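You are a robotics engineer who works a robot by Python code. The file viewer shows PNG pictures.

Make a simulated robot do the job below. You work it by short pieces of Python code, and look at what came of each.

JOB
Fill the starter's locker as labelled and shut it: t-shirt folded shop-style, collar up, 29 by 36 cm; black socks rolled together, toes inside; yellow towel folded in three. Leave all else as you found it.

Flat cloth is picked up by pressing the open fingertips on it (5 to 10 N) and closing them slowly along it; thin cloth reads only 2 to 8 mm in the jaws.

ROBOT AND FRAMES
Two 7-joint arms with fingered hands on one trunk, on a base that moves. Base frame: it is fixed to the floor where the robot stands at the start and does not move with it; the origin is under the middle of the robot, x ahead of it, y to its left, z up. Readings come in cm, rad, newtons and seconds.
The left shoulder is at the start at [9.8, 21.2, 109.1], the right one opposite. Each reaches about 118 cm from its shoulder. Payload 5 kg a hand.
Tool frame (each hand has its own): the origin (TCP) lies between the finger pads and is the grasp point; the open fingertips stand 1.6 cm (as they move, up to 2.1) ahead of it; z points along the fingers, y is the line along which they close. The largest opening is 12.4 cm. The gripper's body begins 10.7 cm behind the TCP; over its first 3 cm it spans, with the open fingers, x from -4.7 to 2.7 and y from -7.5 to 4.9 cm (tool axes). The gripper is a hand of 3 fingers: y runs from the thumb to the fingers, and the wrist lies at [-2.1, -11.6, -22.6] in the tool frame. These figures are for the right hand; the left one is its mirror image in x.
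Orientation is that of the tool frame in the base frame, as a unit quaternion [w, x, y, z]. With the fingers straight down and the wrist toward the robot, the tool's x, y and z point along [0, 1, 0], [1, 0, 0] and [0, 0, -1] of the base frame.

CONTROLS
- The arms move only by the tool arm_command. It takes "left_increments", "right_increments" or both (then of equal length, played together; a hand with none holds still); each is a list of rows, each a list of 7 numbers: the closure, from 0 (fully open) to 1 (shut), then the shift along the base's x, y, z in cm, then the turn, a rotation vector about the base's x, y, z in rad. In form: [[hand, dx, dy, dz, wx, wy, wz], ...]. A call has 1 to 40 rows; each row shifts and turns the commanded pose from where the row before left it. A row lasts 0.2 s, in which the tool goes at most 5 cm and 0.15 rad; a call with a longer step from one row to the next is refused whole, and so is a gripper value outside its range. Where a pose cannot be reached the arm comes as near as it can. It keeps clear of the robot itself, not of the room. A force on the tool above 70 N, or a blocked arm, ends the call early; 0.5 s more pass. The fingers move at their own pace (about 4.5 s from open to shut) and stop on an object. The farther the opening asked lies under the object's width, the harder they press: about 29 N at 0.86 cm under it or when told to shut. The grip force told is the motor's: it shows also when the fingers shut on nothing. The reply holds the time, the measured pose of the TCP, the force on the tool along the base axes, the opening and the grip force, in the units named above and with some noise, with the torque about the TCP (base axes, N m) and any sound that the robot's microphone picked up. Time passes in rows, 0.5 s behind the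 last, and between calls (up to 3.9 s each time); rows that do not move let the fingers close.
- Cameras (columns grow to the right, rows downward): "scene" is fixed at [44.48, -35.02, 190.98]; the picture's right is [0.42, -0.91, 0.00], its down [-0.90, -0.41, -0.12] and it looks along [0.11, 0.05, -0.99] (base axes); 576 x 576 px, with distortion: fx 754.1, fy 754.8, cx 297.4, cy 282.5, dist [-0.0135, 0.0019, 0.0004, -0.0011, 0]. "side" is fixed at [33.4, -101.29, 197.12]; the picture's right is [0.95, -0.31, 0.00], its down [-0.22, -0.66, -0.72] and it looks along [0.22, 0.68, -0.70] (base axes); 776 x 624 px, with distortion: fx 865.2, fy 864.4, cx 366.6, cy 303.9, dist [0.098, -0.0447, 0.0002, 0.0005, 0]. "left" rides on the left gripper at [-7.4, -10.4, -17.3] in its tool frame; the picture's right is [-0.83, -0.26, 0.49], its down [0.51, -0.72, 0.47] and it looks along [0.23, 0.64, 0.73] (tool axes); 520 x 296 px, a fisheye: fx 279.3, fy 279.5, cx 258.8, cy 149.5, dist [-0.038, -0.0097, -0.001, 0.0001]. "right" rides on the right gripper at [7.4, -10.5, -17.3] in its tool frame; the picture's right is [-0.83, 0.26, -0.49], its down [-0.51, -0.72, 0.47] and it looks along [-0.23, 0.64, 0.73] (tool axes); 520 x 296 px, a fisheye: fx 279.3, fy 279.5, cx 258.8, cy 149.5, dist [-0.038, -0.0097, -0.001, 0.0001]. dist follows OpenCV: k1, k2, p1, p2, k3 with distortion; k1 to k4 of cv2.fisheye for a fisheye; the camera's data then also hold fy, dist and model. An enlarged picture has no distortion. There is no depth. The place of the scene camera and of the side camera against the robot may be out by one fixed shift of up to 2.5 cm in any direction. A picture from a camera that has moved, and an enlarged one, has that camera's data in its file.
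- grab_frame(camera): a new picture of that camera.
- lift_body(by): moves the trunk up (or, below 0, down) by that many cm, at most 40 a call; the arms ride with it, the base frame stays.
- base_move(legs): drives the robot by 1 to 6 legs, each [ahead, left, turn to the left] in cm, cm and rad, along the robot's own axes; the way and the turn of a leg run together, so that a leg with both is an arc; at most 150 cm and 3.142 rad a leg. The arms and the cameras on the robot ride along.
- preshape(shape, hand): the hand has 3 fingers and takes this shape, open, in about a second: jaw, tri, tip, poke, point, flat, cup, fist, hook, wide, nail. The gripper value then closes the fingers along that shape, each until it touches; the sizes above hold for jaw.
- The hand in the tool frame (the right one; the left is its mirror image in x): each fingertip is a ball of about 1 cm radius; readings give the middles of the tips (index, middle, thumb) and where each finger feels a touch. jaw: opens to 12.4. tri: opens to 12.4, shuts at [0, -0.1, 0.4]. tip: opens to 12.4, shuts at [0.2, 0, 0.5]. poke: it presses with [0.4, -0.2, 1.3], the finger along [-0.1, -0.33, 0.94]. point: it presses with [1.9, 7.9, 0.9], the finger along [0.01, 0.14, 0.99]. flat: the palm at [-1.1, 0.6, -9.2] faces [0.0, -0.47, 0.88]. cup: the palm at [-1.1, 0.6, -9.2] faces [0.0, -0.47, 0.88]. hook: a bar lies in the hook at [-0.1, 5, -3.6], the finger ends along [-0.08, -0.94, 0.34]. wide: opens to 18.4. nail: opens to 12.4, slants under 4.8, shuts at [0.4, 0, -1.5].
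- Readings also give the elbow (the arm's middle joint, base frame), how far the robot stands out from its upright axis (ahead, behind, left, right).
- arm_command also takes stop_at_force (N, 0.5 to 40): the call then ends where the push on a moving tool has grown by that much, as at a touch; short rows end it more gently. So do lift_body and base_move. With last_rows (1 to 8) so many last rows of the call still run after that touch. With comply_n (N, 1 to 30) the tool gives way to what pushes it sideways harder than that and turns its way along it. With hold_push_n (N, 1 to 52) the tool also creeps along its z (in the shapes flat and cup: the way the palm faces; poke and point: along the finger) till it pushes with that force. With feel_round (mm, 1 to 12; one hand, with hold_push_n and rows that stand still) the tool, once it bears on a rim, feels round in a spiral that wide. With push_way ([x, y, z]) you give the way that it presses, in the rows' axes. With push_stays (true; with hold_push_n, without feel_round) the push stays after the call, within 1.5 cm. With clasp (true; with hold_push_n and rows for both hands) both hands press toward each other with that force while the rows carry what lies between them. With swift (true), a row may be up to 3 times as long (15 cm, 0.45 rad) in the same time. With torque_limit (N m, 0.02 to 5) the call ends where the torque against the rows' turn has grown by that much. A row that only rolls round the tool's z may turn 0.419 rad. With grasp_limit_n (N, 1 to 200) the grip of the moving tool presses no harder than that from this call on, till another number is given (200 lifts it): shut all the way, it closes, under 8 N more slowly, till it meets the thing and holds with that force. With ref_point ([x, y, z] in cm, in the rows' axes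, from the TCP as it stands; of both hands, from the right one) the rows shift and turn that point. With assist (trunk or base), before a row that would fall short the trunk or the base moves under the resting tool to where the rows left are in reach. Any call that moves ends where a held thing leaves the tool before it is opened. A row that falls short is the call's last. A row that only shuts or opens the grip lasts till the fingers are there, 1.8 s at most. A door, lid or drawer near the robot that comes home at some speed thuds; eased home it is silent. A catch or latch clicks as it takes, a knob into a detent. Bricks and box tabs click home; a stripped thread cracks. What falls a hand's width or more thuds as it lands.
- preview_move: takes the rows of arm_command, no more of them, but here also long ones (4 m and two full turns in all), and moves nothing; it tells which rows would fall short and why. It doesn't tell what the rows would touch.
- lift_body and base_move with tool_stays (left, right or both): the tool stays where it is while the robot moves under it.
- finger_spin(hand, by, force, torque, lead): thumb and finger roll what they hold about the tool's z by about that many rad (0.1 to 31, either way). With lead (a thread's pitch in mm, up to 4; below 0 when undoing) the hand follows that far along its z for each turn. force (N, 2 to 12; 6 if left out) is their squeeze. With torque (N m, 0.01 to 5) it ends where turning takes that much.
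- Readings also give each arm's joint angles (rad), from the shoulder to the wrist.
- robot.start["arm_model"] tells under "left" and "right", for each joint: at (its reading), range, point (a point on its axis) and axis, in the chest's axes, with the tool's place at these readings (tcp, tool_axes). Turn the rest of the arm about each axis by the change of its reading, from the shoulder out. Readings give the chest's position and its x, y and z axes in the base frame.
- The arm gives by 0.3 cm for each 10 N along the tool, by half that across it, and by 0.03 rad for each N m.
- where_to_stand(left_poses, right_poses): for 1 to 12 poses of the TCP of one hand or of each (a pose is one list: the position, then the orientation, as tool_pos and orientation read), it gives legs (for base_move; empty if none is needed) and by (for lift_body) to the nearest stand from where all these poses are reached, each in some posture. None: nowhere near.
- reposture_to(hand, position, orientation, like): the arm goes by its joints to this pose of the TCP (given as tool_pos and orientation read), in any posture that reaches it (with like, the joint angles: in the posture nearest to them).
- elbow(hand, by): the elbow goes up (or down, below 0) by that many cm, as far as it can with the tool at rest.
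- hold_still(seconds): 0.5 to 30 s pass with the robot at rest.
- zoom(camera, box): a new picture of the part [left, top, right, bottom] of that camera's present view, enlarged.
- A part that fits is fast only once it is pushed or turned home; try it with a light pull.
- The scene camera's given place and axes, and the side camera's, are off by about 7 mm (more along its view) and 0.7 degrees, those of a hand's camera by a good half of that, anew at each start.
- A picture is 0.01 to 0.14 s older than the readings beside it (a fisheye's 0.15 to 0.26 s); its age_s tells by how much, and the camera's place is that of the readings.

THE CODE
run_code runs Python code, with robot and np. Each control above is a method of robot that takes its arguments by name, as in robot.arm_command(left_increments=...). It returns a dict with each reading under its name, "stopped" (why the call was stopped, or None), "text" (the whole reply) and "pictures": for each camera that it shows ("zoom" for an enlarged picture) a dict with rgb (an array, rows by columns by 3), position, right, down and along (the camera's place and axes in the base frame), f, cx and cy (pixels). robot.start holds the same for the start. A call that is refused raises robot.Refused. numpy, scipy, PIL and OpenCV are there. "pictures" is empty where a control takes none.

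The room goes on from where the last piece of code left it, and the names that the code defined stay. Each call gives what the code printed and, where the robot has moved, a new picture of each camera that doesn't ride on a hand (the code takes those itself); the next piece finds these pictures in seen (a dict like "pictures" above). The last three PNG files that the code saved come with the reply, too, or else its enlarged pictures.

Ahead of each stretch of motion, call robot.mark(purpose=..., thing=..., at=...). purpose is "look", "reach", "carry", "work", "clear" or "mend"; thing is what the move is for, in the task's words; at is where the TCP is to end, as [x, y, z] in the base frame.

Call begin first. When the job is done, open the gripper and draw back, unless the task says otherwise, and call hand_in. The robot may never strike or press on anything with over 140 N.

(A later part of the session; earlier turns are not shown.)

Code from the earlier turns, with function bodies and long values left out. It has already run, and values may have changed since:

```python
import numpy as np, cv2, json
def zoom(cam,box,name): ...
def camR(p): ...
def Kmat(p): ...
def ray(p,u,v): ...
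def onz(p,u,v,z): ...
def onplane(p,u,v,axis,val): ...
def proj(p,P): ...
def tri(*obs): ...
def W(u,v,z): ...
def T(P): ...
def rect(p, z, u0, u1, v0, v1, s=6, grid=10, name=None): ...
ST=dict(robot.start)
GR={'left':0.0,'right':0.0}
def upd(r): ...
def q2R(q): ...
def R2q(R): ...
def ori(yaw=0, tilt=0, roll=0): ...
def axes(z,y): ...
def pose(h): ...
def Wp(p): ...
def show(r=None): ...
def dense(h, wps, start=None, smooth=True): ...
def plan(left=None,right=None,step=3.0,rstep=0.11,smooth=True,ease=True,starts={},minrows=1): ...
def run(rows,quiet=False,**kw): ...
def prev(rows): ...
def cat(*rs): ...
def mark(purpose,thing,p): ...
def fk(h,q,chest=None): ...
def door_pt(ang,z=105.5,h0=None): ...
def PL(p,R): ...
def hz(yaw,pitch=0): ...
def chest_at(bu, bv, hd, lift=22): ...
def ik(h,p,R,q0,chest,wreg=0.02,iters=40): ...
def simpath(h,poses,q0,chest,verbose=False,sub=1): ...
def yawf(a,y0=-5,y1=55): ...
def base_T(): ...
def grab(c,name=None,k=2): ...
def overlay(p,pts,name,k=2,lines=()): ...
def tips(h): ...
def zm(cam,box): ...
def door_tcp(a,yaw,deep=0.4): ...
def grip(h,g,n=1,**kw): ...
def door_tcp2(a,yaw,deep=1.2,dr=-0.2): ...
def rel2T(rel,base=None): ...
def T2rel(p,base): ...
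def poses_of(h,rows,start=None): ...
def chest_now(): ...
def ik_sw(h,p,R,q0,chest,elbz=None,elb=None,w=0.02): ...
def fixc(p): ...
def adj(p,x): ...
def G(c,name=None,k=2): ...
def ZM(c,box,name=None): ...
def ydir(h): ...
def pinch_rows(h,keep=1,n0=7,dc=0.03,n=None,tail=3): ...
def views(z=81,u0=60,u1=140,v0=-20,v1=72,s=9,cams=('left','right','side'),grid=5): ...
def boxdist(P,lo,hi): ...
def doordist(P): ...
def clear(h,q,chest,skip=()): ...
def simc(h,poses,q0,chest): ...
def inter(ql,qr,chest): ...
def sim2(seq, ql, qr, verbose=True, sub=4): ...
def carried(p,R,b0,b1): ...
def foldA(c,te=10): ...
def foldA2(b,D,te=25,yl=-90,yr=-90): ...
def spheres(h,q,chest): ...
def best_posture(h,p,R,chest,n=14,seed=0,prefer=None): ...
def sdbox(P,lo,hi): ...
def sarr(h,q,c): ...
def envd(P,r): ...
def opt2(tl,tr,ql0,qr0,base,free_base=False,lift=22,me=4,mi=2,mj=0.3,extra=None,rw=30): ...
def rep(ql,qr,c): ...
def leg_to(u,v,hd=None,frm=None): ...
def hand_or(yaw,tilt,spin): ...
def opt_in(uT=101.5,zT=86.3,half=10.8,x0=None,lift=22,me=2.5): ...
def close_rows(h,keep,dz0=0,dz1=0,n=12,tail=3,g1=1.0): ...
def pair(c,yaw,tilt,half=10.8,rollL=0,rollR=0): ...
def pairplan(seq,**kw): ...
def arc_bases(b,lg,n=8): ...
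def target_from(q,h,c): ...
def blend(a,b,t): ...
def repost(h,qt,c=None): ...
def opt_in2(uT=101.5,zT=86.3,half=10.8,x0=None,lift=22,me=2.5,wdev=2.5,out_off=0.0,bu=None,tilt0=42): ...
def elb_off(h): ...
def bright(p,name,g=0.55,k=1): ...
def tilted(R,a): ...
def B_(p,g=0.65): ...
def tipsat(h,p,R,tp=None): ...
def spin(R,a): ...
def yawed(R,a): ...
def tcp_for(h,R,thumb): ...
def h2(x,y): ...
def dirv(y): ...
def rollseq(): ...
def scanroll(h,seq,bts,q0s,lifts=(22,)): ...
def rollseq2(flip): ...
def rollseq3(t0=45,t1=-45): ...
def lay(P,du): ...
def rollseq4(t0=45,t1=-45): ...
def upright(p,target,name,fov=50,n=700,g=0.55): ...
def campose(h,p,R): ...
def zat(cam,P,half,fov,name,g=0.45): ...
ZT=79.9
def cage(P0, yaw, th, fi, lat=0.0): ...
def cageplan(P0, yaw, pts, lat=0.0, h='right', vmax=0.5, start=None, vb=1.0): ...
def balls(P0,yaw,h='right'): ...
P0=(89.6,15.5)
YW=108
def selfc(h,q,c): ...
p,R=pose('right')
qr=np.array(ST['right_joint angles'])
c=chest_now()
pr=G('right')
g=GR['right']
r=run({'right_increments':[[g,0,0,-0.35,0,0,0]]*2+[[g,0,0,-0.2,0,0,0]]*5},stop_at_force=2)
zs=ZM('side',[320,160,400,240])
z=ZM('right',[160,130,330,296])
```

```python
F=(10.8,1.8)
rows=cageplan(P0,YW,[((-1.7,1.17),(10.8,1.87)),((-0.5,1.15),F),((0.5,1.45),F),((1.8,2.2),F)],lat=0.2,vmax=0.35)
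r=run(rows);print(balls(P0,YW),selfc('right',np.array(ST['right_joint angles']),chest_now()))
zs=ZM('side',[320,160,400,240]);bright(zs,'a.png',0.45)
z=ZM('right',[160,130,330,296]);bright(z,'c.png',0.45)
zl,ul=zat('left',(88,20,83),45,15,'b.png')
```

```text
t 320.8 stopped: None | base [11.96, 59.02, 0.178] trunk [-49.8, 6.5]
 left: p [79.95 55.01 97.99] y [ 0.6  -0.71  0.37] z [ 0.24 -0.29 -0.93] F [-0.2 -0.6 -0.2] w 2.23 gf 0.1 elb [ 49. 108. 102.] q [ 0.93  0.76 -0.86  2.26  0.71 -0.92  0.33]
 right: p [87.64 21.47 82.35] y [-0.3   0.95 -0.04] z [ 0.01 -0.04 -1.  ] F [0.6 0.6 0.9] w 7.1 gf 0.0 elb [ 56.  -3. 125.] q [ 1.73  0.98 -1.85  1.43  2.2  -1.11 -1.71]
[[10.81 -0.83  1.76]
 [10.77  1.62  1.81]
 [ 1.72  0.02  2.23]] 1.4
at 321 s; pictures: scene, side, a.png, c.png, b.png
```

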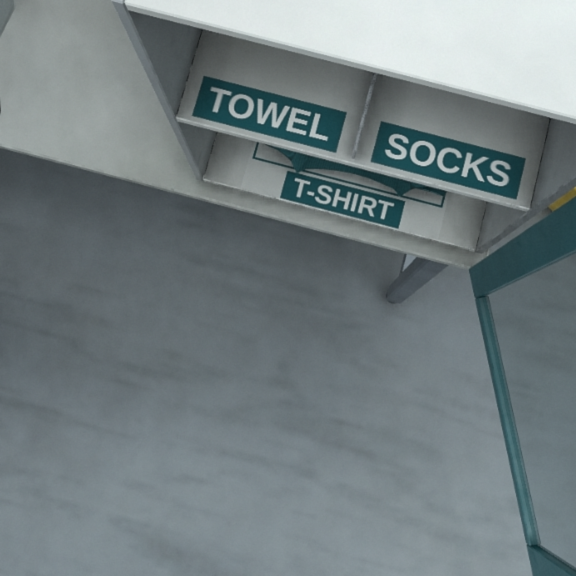

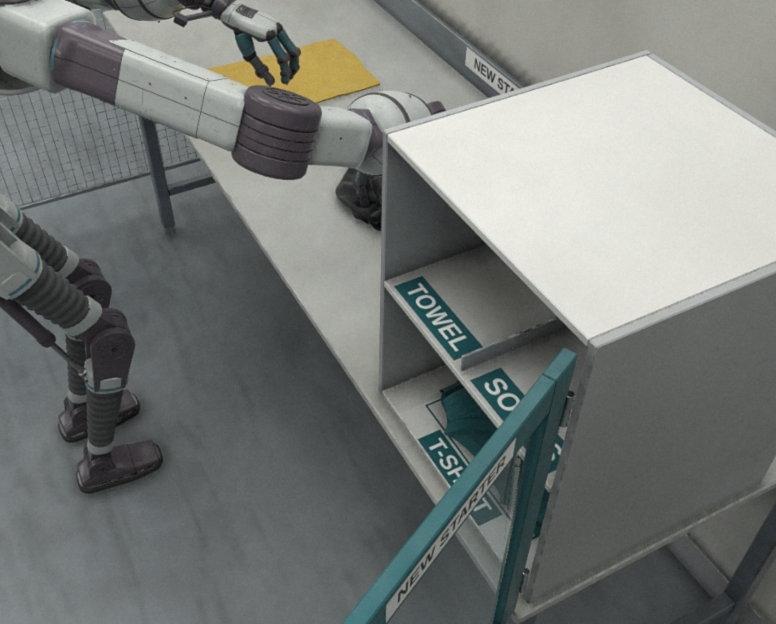

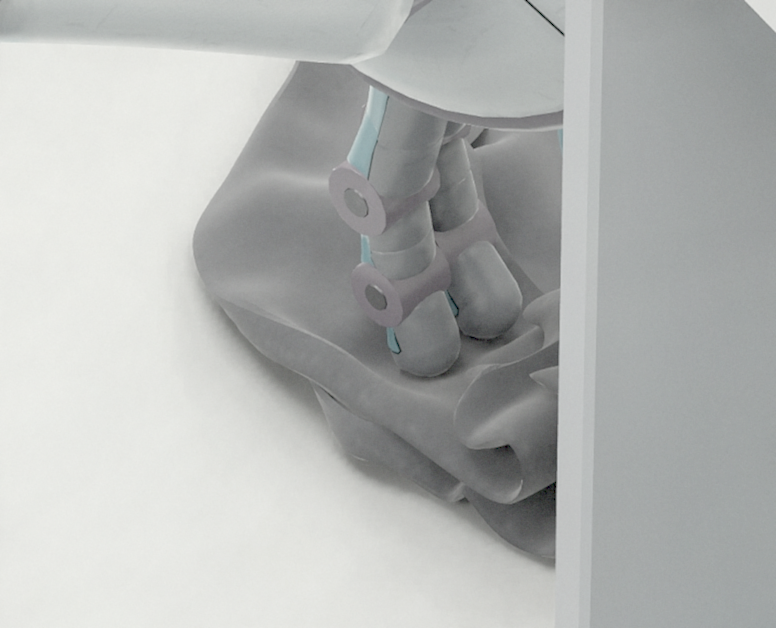

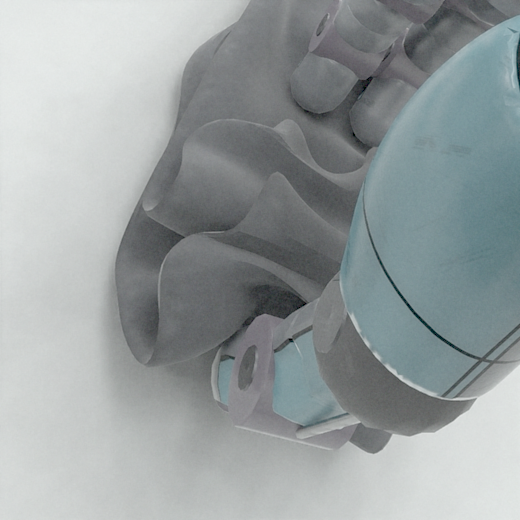

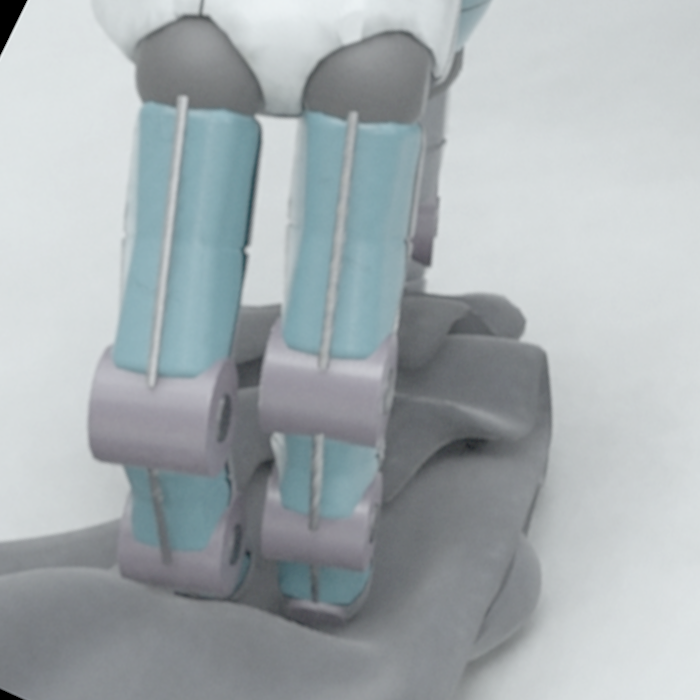

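```python
rows=cageplan(P0,YW,[((1.8,2.2),F),((4.0,2.5),F),((6.2,3.1),F)],lat=0.2,vmax=0.35)
r=run(rows);print(balls(P0,YW),selfc('right',np.array(ST['right_joint angles']),chest_now()))
zs=ZM('side',[320,160,400,240]);bright(zs,'a.png',0.45)
z=ZM('right',[160,130,330,296]);bright(z,'c.png',0.45)
zl,ul=zat('left',(88,22,83),45,15,'b.png')
```

```text
t 323.8 stopped: None | base [11.96, 59.02, 0.178] trunk [-49.8, 6.5]
 left: p [79.96 55.02 97.99] y [ 0.6  -0.71  0.37] z [ 0.24 -0.29 -0.93] F [-0.3 -0.5 -0.3] w 2.23 gf 0.0 elb [ 49. 108. 102.] q [ 0.93  0.76 -0.86  2.26  0.7  -0.92  0.33]
 right: p [86.86 23.67 82.7 ] y [-0.3   0.92 -0.27] z [ 0.08 -0.26 -0.96] F [ 1.1 -0.3  0.8] w 2.86 gf 8.6 elb [ 57.  -2. 127.] q [ 1.84  0.95 -1.97  1.59  1.92 -1.02 -1.41]
[[10.65 -0.92  1.83]
 [10.72  1.43  1.79]
 [ 6.62 -0.15  3.07]] 1.5
at 324 s; pictures: scene, side, a.png, c.png, b.png
```

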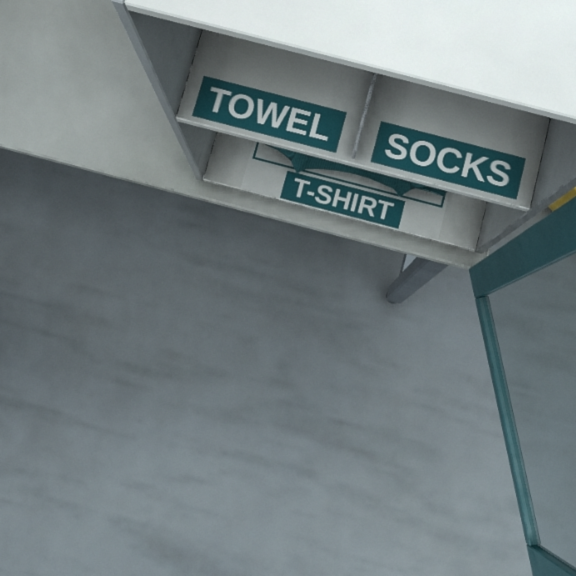

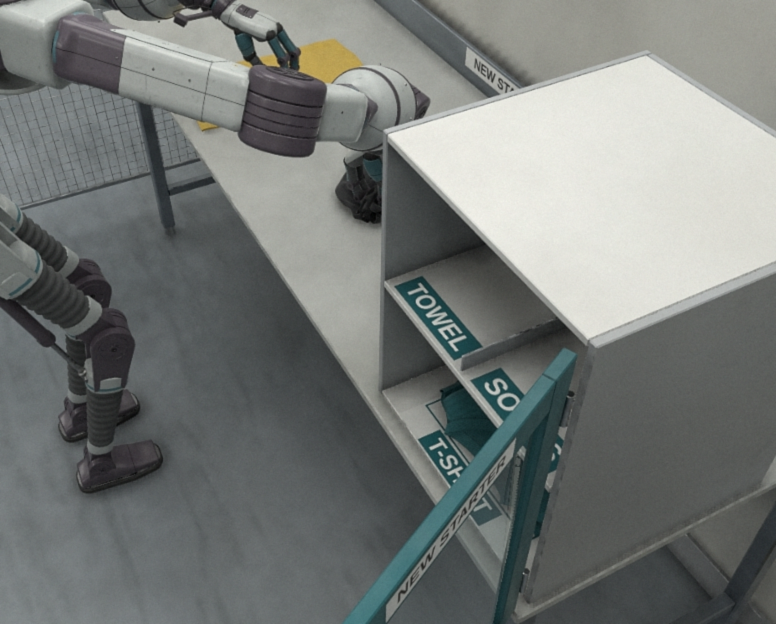

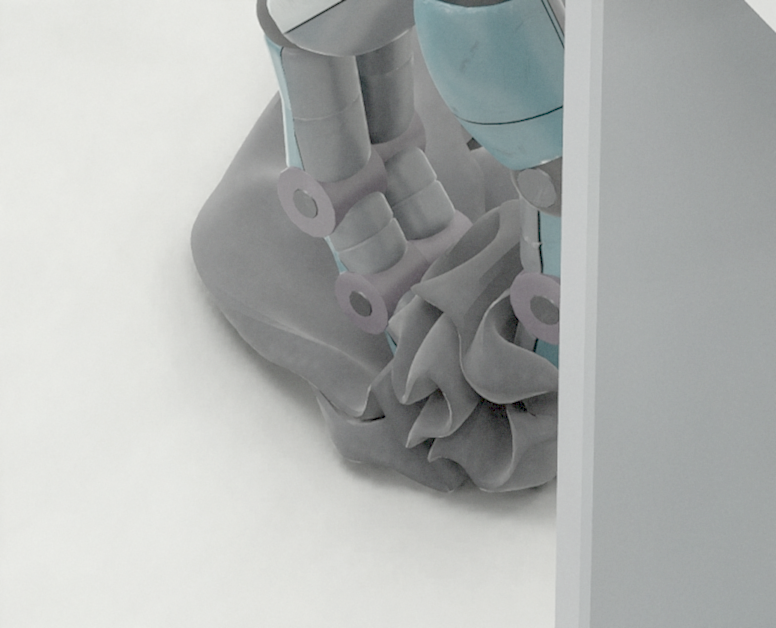

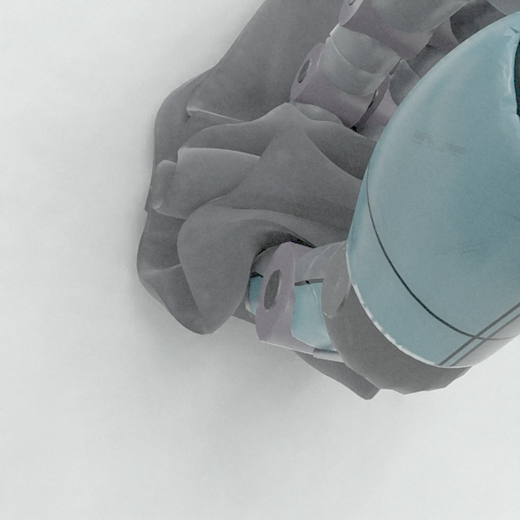

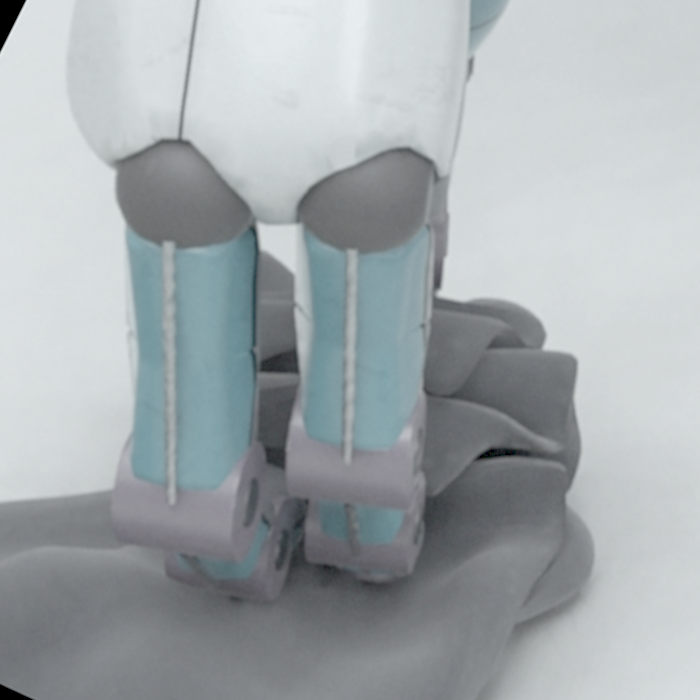

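```python
def arcpts(C,r,a0,a1,n=4,adv=0,rise=0,r1=None):
    out=[]
    for k in range(n+1):
        s=k/n;a=np.radians(a0+(a1-a0)*s);rr=r+((r if r1 is None else r1)-r)*s;c_=np.array(C,float)+[adv*s,rise*s];d=np.array([np.cos(a),np.sin(a)])*rr
        out.append((tuple(c_-d),tuple(c_+d)))
    return out
D=np.hypot(4.6,1.3)
pts=[((6.2,3.1),F)]+[((10.8+0.3*s-D*np.cos(np.radians(a)),1.8+0.5*s+D*np.sin(np.radians(a))),(10.8+0.3*s,1.8+0.5*s)) for a,s in((30,0.3),(45,0.7),(58,1))]
rows=cageplan(P0,YW,pts,lat=0.2)
ql=np.array(ST['left_joint angles']);qr=np.array(ST['right_joint angles']);c=chest_now()
r0,q1,q2=sim2([(c,pose('left'),x) for x in poses_of('right',rows)],ql,qr,verbose=False);print(r0,selfc('right',q2,c));rep(q1,q2,c)
if r0['env']>1.5 and r0['inter']>3:
    r=run(rows);print(balls(P0,YW));LAST=pts[-1]
    zs=ZM('side',[320,160,400,240]);bright(zs,'a.png',0.45)
    z=ZM('right',[160,130,330,296]);bright(z,'c.png',0.45)
    zl,ul=zat('left',(88,24,83),45,15,'b.png')
```

```text
{'err': np.float64(0.0), 'inter': 10.0, 'env': 99, 'margin': np.float64(0.25)} 0.7
   left [79.96 55.02 97.99] q [ 0.93  0.76 -0.86  2.26  0.71 -0.91  0.33] elb [ 49. 108. 102.] wr [ 69.3  71.1 114.6] m0.25 j4 {}
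   right [86.45 25.19 84.45] q [ 1.78  0.77 -1.93  1.81  1.09 -1.42 -0.71] elb [ 63.   4. 125.] wr [ 84.5  38.2 106.2] m0.58 j6 {}
   inter (10.0, 'hand', 'wrist')
t 326.6 stopped: None | base [11.96, 59.02, 0.178] trunk [-49.8, 6.5]
 left: p [79.94 54.98 98.03] y [ 0.6  -0.71  0.37] z [ 0.24 -0.29 -0.93] F [-0.4 -0.5  0. ] w 2.23 gf 0.0 elb [ 49. 108. 102.] q [ 0.93  0.76 -0.86  2.26  0.7  -0.91  0.33]
 right: p [86.49 25.19 84.56] y [-0.16  0.51 -0.85] z [ 0.26 -0.81 -0.53] F [2.4 0.4 2. ] w 2.83 gf 0.0 elb [ 66.   6. 130.] q [ 1.95  0.7  -2.17  1.81  1.19 -1.28 -0.64]
[[11.08 -0.88  2.35]
 [10.98  1.54  2.61]
 [ 8.58  0.09  6.61]]
at 327 s; pictures: scene, side, a.png, c.png, b.png
```

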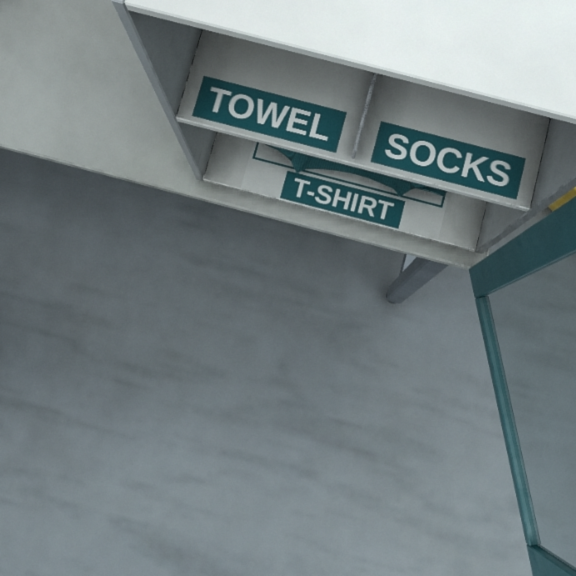

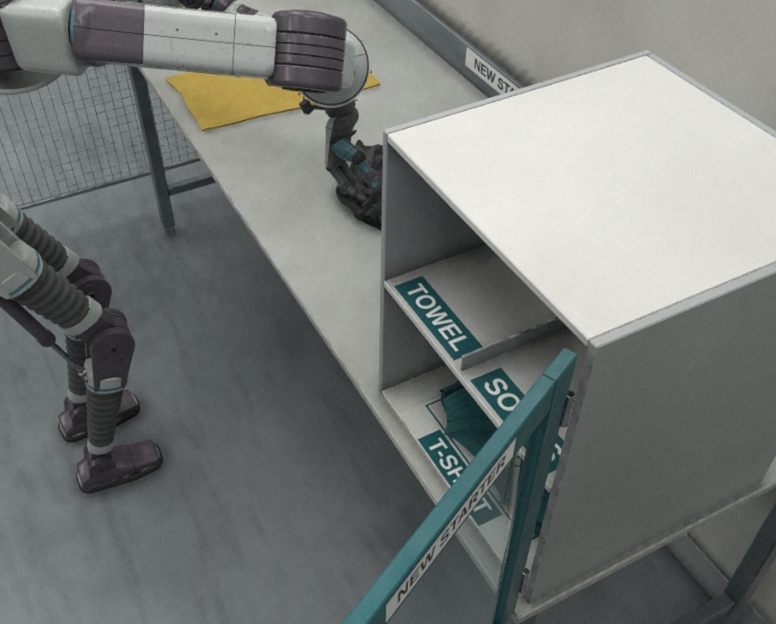

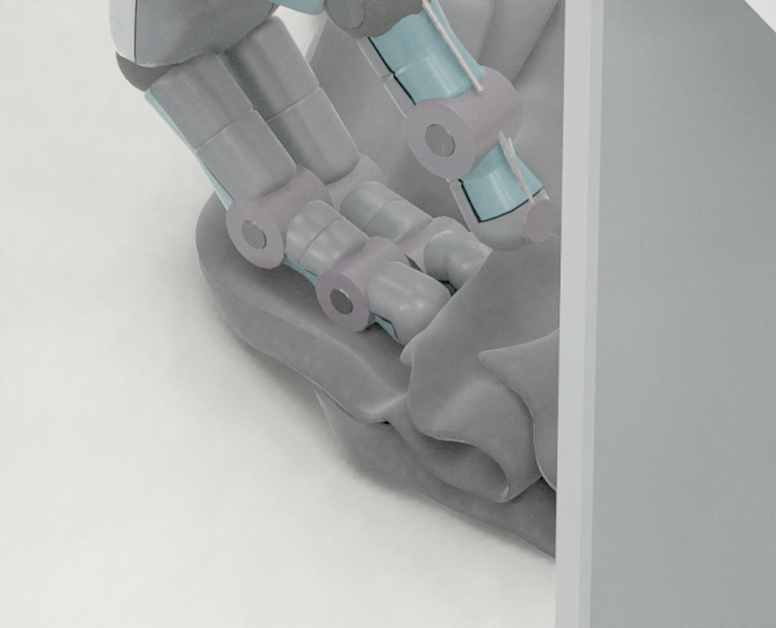

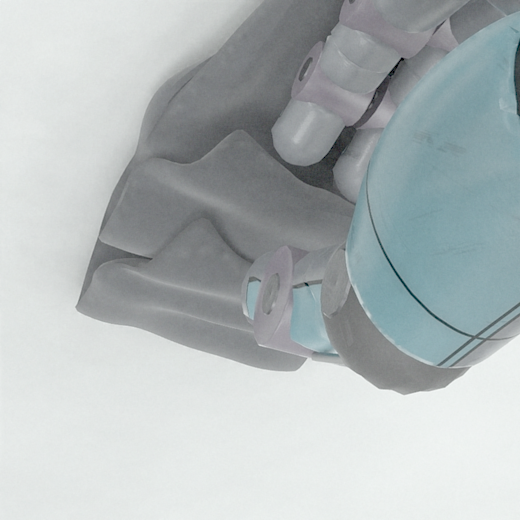

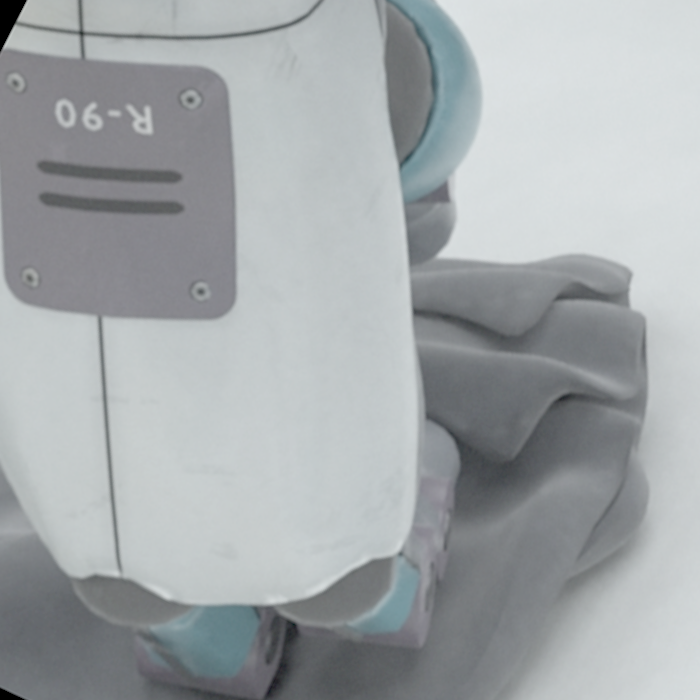

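```python
pts=[LAST,((6.0,7.2),(11.8,3.6)),((2.0,5.8),(10.2,4.6)),((-0.9,3.6),(8.4,4.4))]
rows=cageplan(P0,YW,pts,lat=0.2,vb=1.5)
ql=np.array(ST['left_joint angles']);qr=np.array(ST['right_joint angles']);c=chest_now()
r0,q1,q2=sim2([(c,pose('left'),x) for x in poses_of('right',rows)],ql,qr,verbose=False);print(r0,selfc('right',q2,c),len(rows['right_increments']))
mark('mend','black socks (rolled end slipped)',cage(P0,YW,*pts[-1],0.2)[0])
r=run(rows);print(balls(P0,YW),selfc('right',np.array(ST['right_joint angles']),chest_now()));LAST=pts[-1]
zs=ZM('side',[320,160,400,240]);bright(zs,'a.png',0.45)
z=ZM('right',[160,130,330,296]);bright(z,'c.png',0.45)
zl,ul=zat('left',(88,22,83),45,15,'b.png')
def xl(P): t=np.array(P)-[P0[0],P0[1],ZT];return np.array([t@dirv(YW),t@dirv(YW-90),t[2]]).round(1)
```

```text
{'err': np.float64(0.0), 'inter': 12.6, 'env': 99, 'margin': np.float64(0.25)} -0.2 12
t 329.5 stopped: None | base [11.96, 59.01, 0.178] trunk [-49.8, 6.5]
 left: p [79.96 54.99 98.02] y [ 0.6  -0.71  0.37] z [ 0.24 -0.29 -0.93] F [-0.4 -0.5 -0.1] w 2.23 gf 0.1 elb [ 49. 108. 102.] q [ 0.93  0.76 -0.86  2.26  0.7  -0.92  0.33]
 right: p [88.49 19.05 84.2 ] y [-0.31  0.95  0.09] z [-0.02  0.08 -1.  ] F [-0.1 -0.2 -0.2] w 7.1 gf 0.0 elb [ 55.  -3. 124.] q [ 1.68  0.99 -1.77  1.31  2.33 -1.25 -1.85]
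[[ 8.3  -0.77  4.22]
 [ 8.29  1.51  4.25]
 [-0.92  0.2   3.6 ]] 0.9
at 329 s; pictures: scene, side, a.png, c.png, b.png
```

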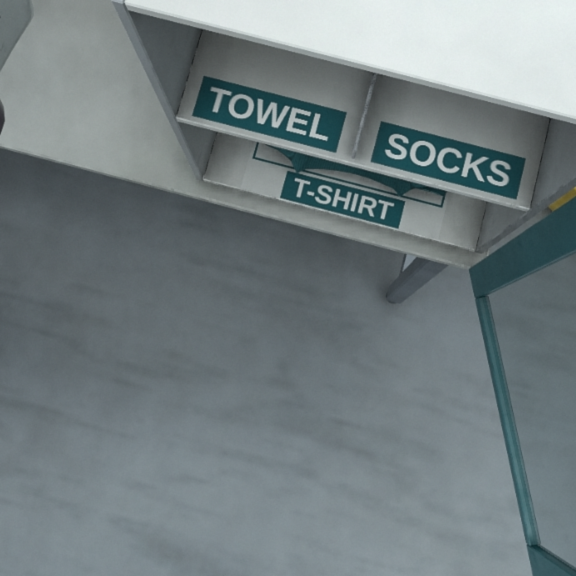

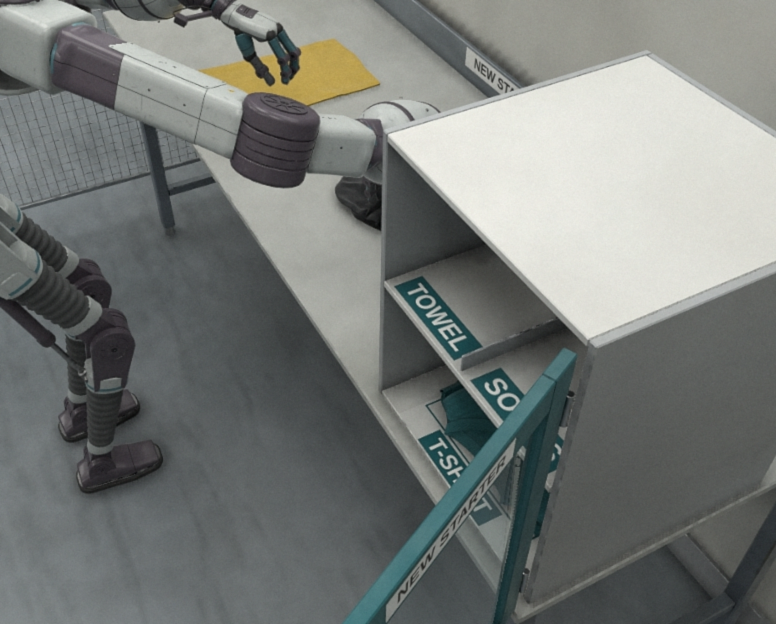

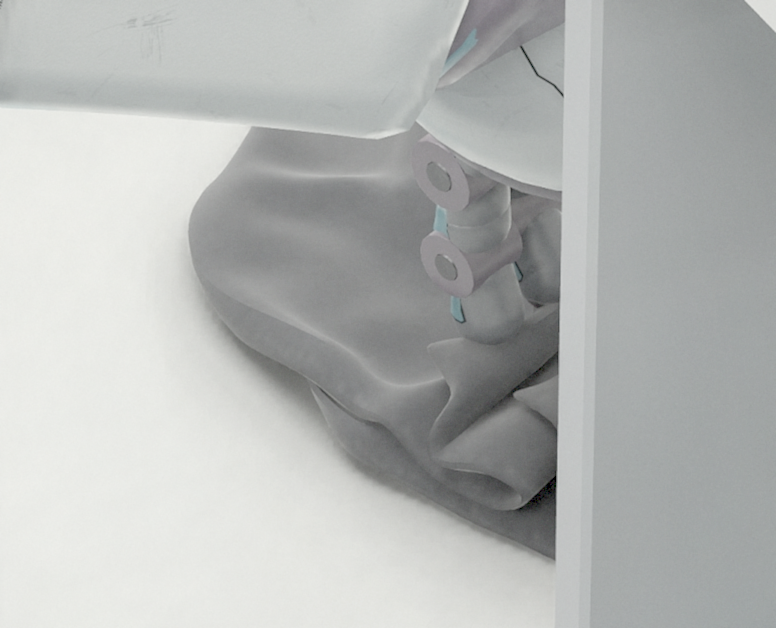

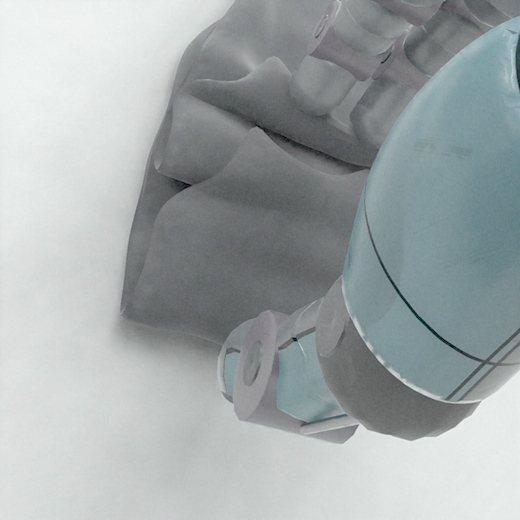

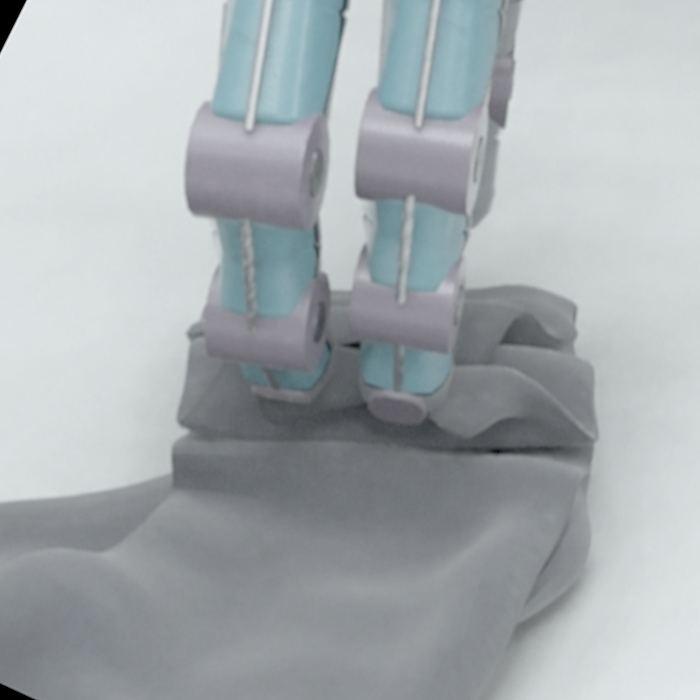

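```python
for nm,px,zz in(('B crease near',(121,316),80.7),('B crease mid',(218,343),80.9),('A crease near',(160,175),81.8),('B tip near',(257,128),83),('A tip near',(275,58),83.3)):
    print(nm,xl(T(onz(z,*px,zz))))
print('A tip',xl(T(tri((z,275,58),(ul,470,437))[0])),'A tip(side)',xl(T(tri((z,275,58),(zs,428,346))[0])),'B tip',xl(T(tri((z,257,128),(zs,516,395))[0])))
```

```text
B crease near [-0.  -3.3  0.8]
B crease mid [ 0.4 -0.4  1. ]
A crease near [ 3.8 -4.1  1.9]
B tip near [ 6.3 -2.1  3.1]
A tip near [ 9.1 -2.5  3.4]
A tip [ 9.4 -2.5  3.1] A tip(side) [ 8.3 -2.7  4.4] B tip [ 5.3 -2.5  4.3]
at 329 s; pictures: none, as the robot has not moved
```

```python
pts=[LAST,((-1.0,1.8),(8.2,2.4))]
mark('reach','black socks (rolled end)',cage(P0,YW,*pts[-1],0.2)[0])
r=run(cageplan(P0,YW,pts,lat=0.2,vb=0.6),quiet=True)
r=run({'right_increments':pinch_rows('right',keep=-1,n0=6,n=18)},hold_push_n=6)
print(balls(P0,YW),selfc('right',np.array(ST['right_joint angles']),chest_now()))
z=ZM('right',[160,130,330,296]);bright(z,'c.png',0.45)
zl,ul=zat('left',(89,18,83),45,15,'b.png')
zs=ZM('side',[320,160,400,240]);bright(zs,'a.png',0.45)
```

```text
t 336.7 stopped: None | base [11.96, 59.02, 0.178] trunk [-49.8, 6.5]
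 left: p [79.93 55.02 98.01] y [ 0.6  -0.71  0.37] z [ 0.24 -0.29 -0.93] F [-0.2 -0.6 -0.3] w 2.23 gf 0.0 elb [ 49. 108. 102.] q [ 0.93  0.76 -0.86  2.26  0.7  -0.92  0.33]
 right: p [89.54 15.65 82.11] y [-0.31  0.95  0.06] z [-0.02  0.06 -1.  ] F [-0.4  1.2  4.9] w 1.09 gf 29.1 elb [ 56.  -2. 122.] q [ 1.64  0.96 -1.74  1.2   2.31 -1.29 -1.91]
[[ 1.43 -1.1   1.77]
 [ 1.67  1.53  1.98]
 [-1.   -0.08  1.9 ]] 0.9
at 337 s; pictures: scene, side, c.png, b.png, a.png
```

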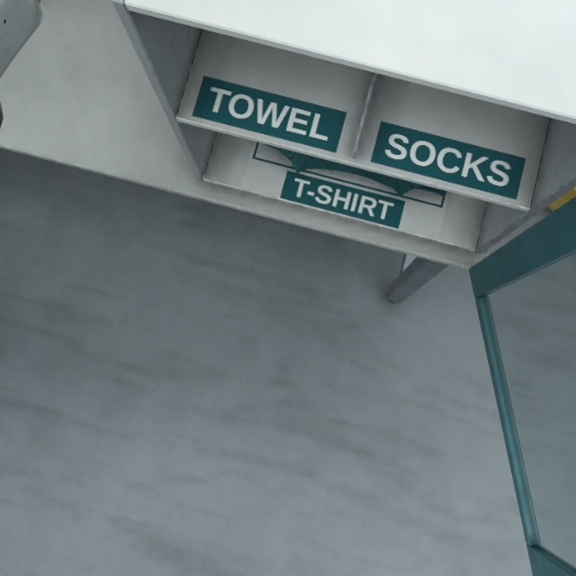

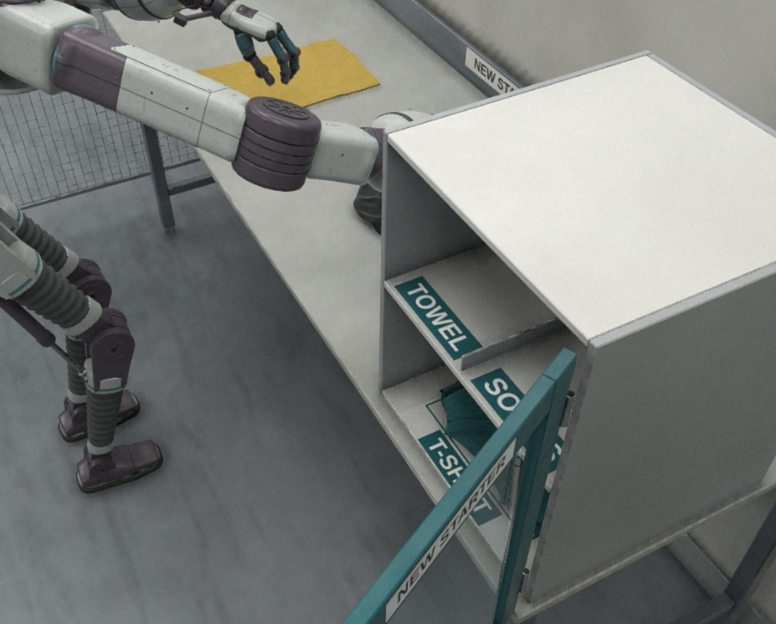

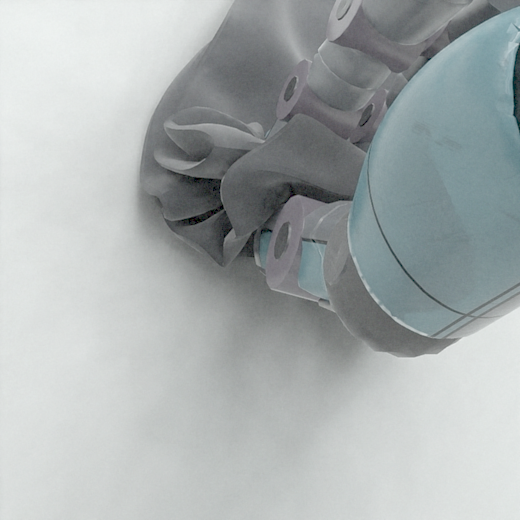

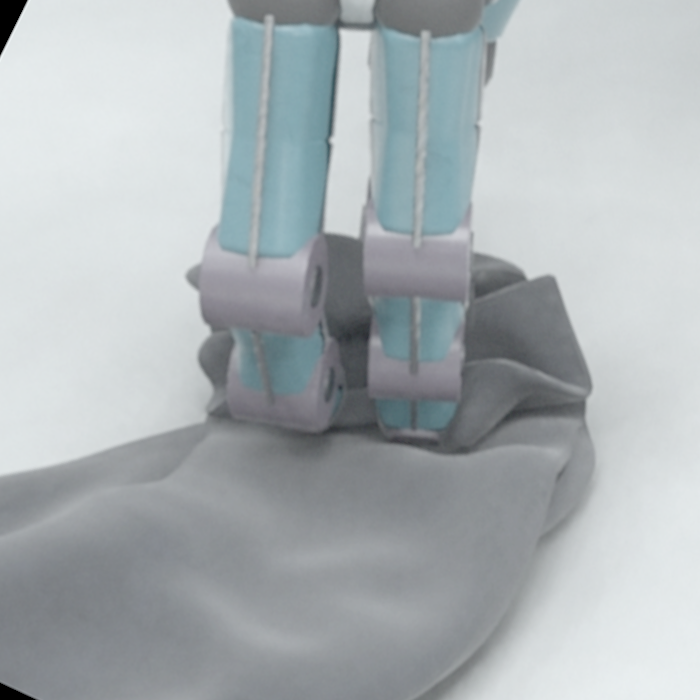

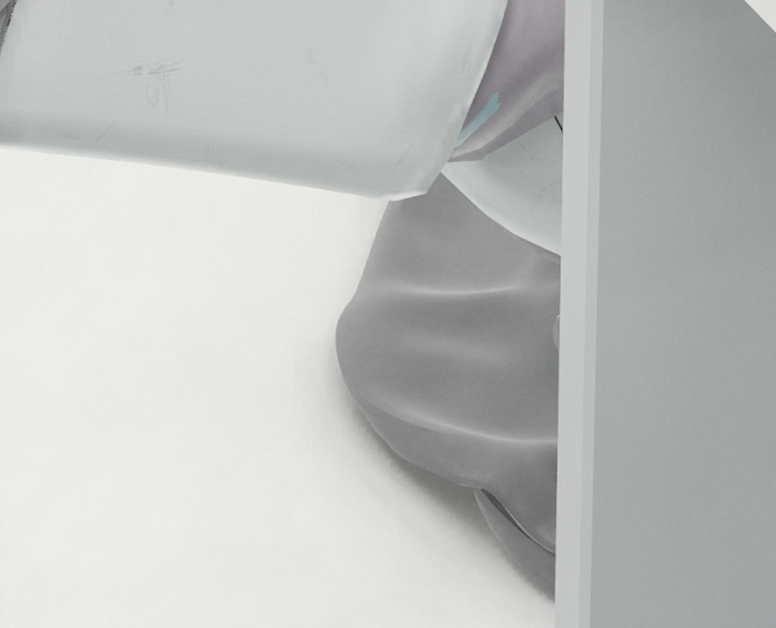

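```python
pl=G('left')
x,y=proj(pl,Wp([92,28,81]))[0];zl=ZM('left',[int(x-85),int(y-85),int(x+85),int(y+85)])
zl['rgb']=(255*(zl['rgb']/255.)**0.5).astype(np.uint8)
rect(zl,81.2,76,110,10,50,s=18,grid=2,name='a.png')
zs2=dict(zs);zs2['rgb']=(255*(zs['rgb']/255.)**0.5).astype(np.uint8);rect(zs2,81.2,76,110,10,50,s=18,grid=2,name='b.png');
```

```text
at 337 s; pictures: a.png, b.png
```

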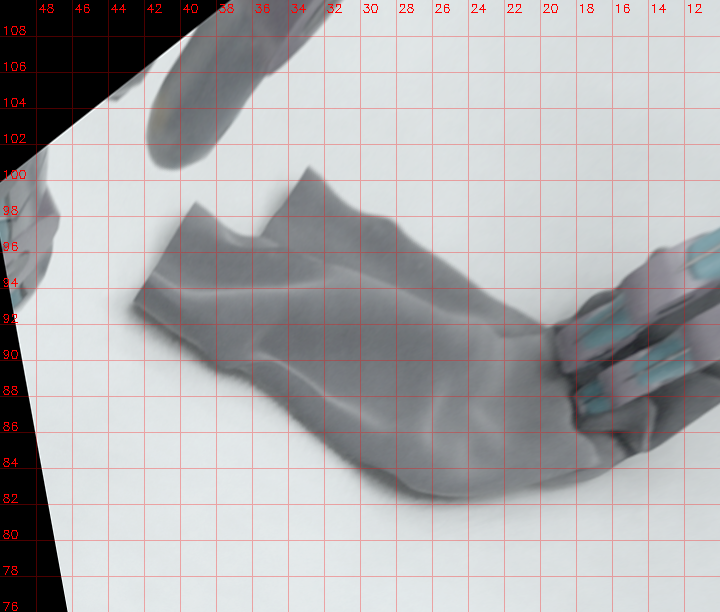

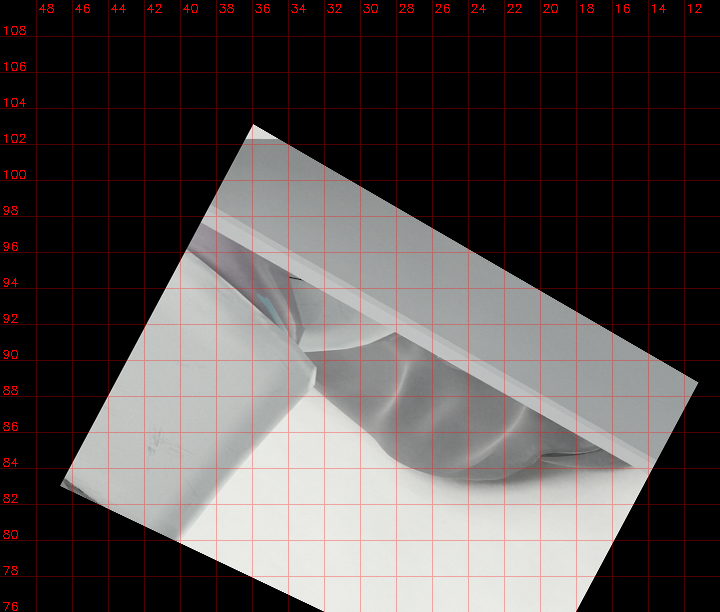

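```python
def chk(rows,h='right',verbose=False):
    ql=np.array(ST['left_joint angles']);qr=np.array(ST['right_joint angles']);c=chest_now();sc=9
    L=poses_of('left',rows) if 'left_increments' in rows else None;Rr=poses_of('right',rows) if 'right_increments' in rows else None
    n=len(L or Rr);res=dict(err=0,inter=99,env=99,margin=9,selfc=99)
    for i in range(n):
        r0,ql,qr=sim2([(c,L[i] if L else pose('left'),Rr[i] if Rr else pose('right'))],ql,qr,verbose=False)
        res['err']=max(res['err'],float(r0['err']))
        for k in('inter','env','margin'): res[k]=min(res[k],float(r0[k]))
        res['selfc']=min(res['selfc'],selfc('right',qr,c),selfc('left',ql,c))
    print(n,'rows',res)
    if verbose: rep(ql,qr,c)
    return res
wp=[((89.2,16.5,84.6),104,-8),((88.7,18.8,86.4),95,-22),((88.5,22,86.6),83,-38),((88.9,24.6,85.3),73,-50),((89.3,25.8,84.0),68,-55)]
rows=plan(right=[(np.array(p,float),ori(y,t),1) for p,y,t in wp],step=1.3,rstep=0.09)
res=chk(rows,verbose=True)
if res['env']>2 and res['inter']>3 and res['selfc']>-0.5:
    mark('work','black socks: roll',wp[-1][0])
    r=run(rows);print(tips('right'))
    z=ZM('right',[150,130,330,296]);bright(z,'c.png',0.45)
    zl,ul=zat('left',(89,26,83),50,18,'b.png')
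    zs=ZM('side',[320,160,400,240]);bright(zs,'a.png',0.45)
```

```text
16 rows {'err': 0, 'inter': 16.3, 'env': 99, 'margin': 0.25, 'selfc': 0.2}
   left [79.93 55.02 98.01] q [ 0.93  0.76 -0.86  2.26  0.7  -0.92  0.33] elb [ 49. 108. 102.] wr [ 69.3  71.1 114.6] m0.25 j4 {}
   right [89.3 25.8 84. ] q [ 1.79  0.66 -1.91  1.47  1.4  -1.44 -0.31] elb [ 66.   8. 125.] wr [ 95.7  36.  106.4] m0.57 j6 {}
   inter (16.3, 'hand', 'cam')
t 340.4 stopped: None | base [11.96, 59.02, 0.178] trunk [-49.9, 6.5]
 left: p [79.95 54.98 98.01] y [ 0.6  -0.71  0.37] z [ 0.24 -0.29 -0.93] F [-0.3 -0.7 -0.3] w 2.23 gf 0.0 elb [ 49. 108. 102.] q [ 0.93  0.76 -0.86  2.26  0.7  -0.92  0.33]
 right: p [89.22 25.75 83.8 ] y [ 0.22  0.53 -0.82] z [-0.31 -0.76 -0.57] F [ 2.3 -0.3  0.6] w 0.55 gf 28.7 elb [ 68.  10. 128.] q [ 1.89  0.62 -2.09  1.48  1.5  -1.34 -0.29]
[[88.58 26.36 82.58]
 [90.85 25.48 82.53]
 [88.97 24.97 84.53]]
at 341 s; pictures: scene, side, c.png, b.png, a.png
```

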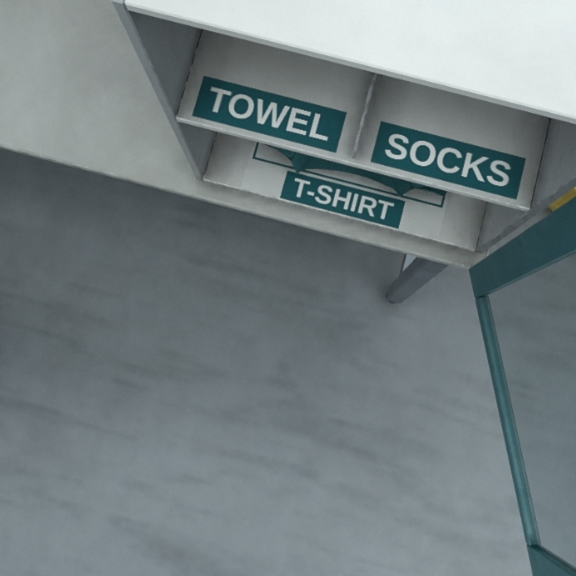

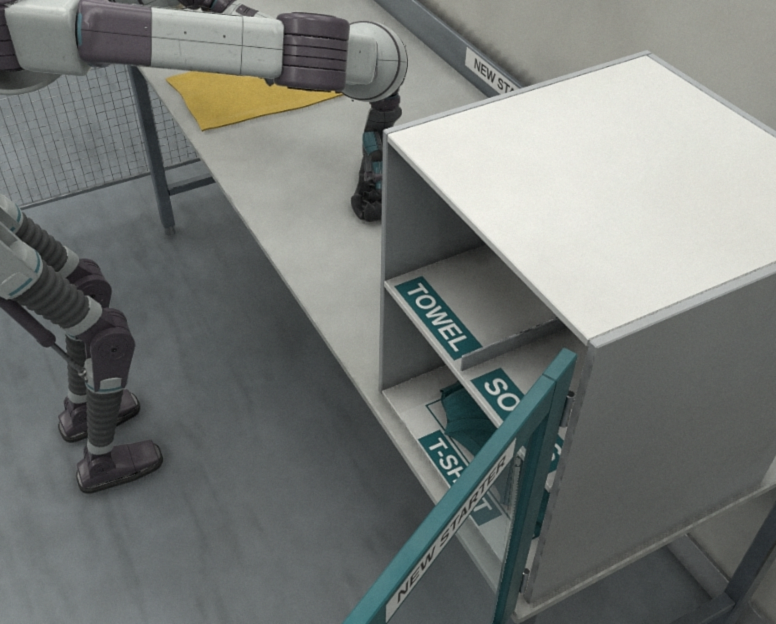

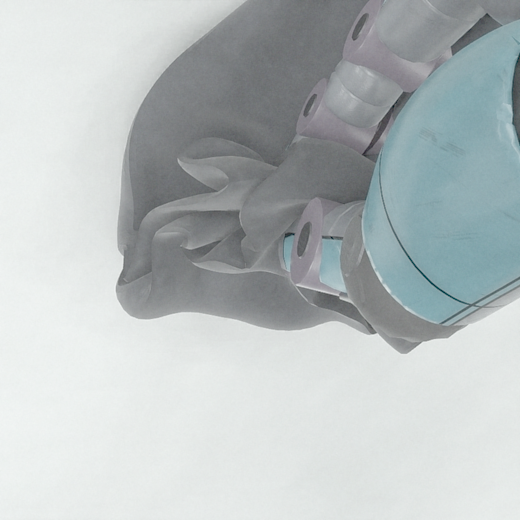

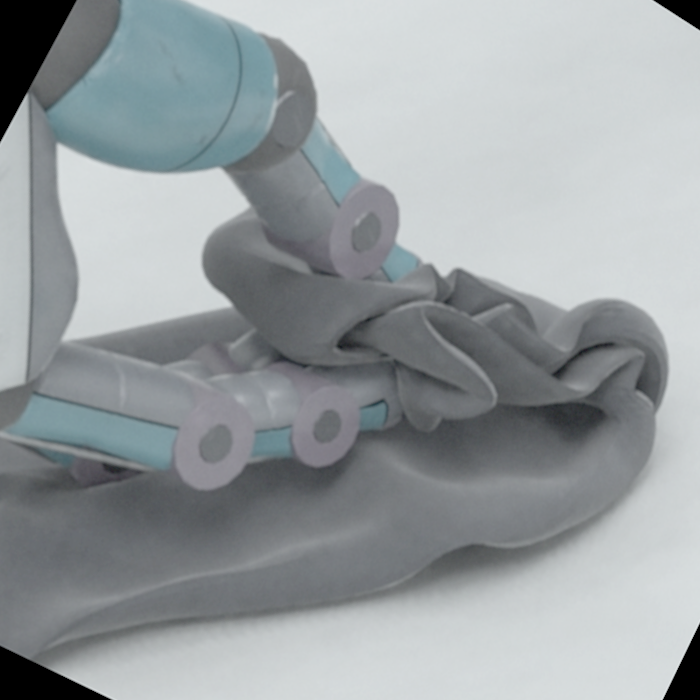

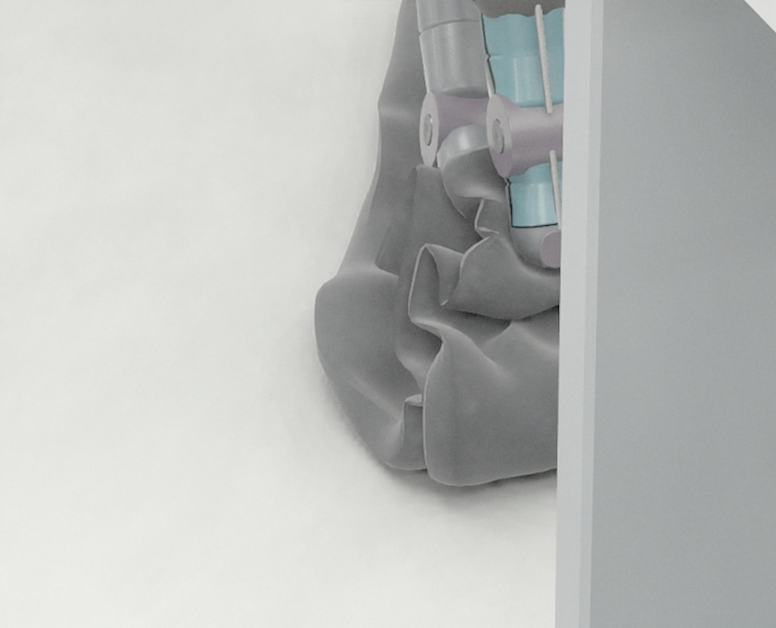

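```python
print('rear near',T(tri((zs,428,465),(ul,655,400))[0]),'rear top near',T(tri((zs,425,400),(ul,600,320))[0]))
print('rear edge',[T(onz(zs,*x,81.3)).round(1) for x in[(445,484),(555,468)]],[T(onz(z,*x,81.5)).round(1) for x in[(135,315),(290,328),(370,333)]])
x,y=proj(G('left'),Wp([92,28,81]))[0];zl=ZM('left',[int(x-85),int(y-85),int(x+85),int(y+85)])
zl['rgb']=(255*(zl['rgb']/255.)**0.5).astype(np.uint8)
rect(zl,81.0,76,110,10,50,s=18,grid=2,name='a.png')
z2=dict(z);z2['rgb']=(255*(z['rgb']/255.)**0.5).astype(np.uint8);rect(z2,82,76,110,10,50,s=18,grid=2,name='b.png');
```

```text
rear near [83.46 21.23 81.32] rear top near [84.24 21.98 83.24]
rear edge [array([83.9, 20.5, 81.3]), array([86.8, 19.7, 81.3])] [array([83.6, 19.2, 81.5]), array([89.2, 19.4, 81.5]), array([92.2, 19.6, 81.5])]
at 341 s; pictures: a.png, b.png
```

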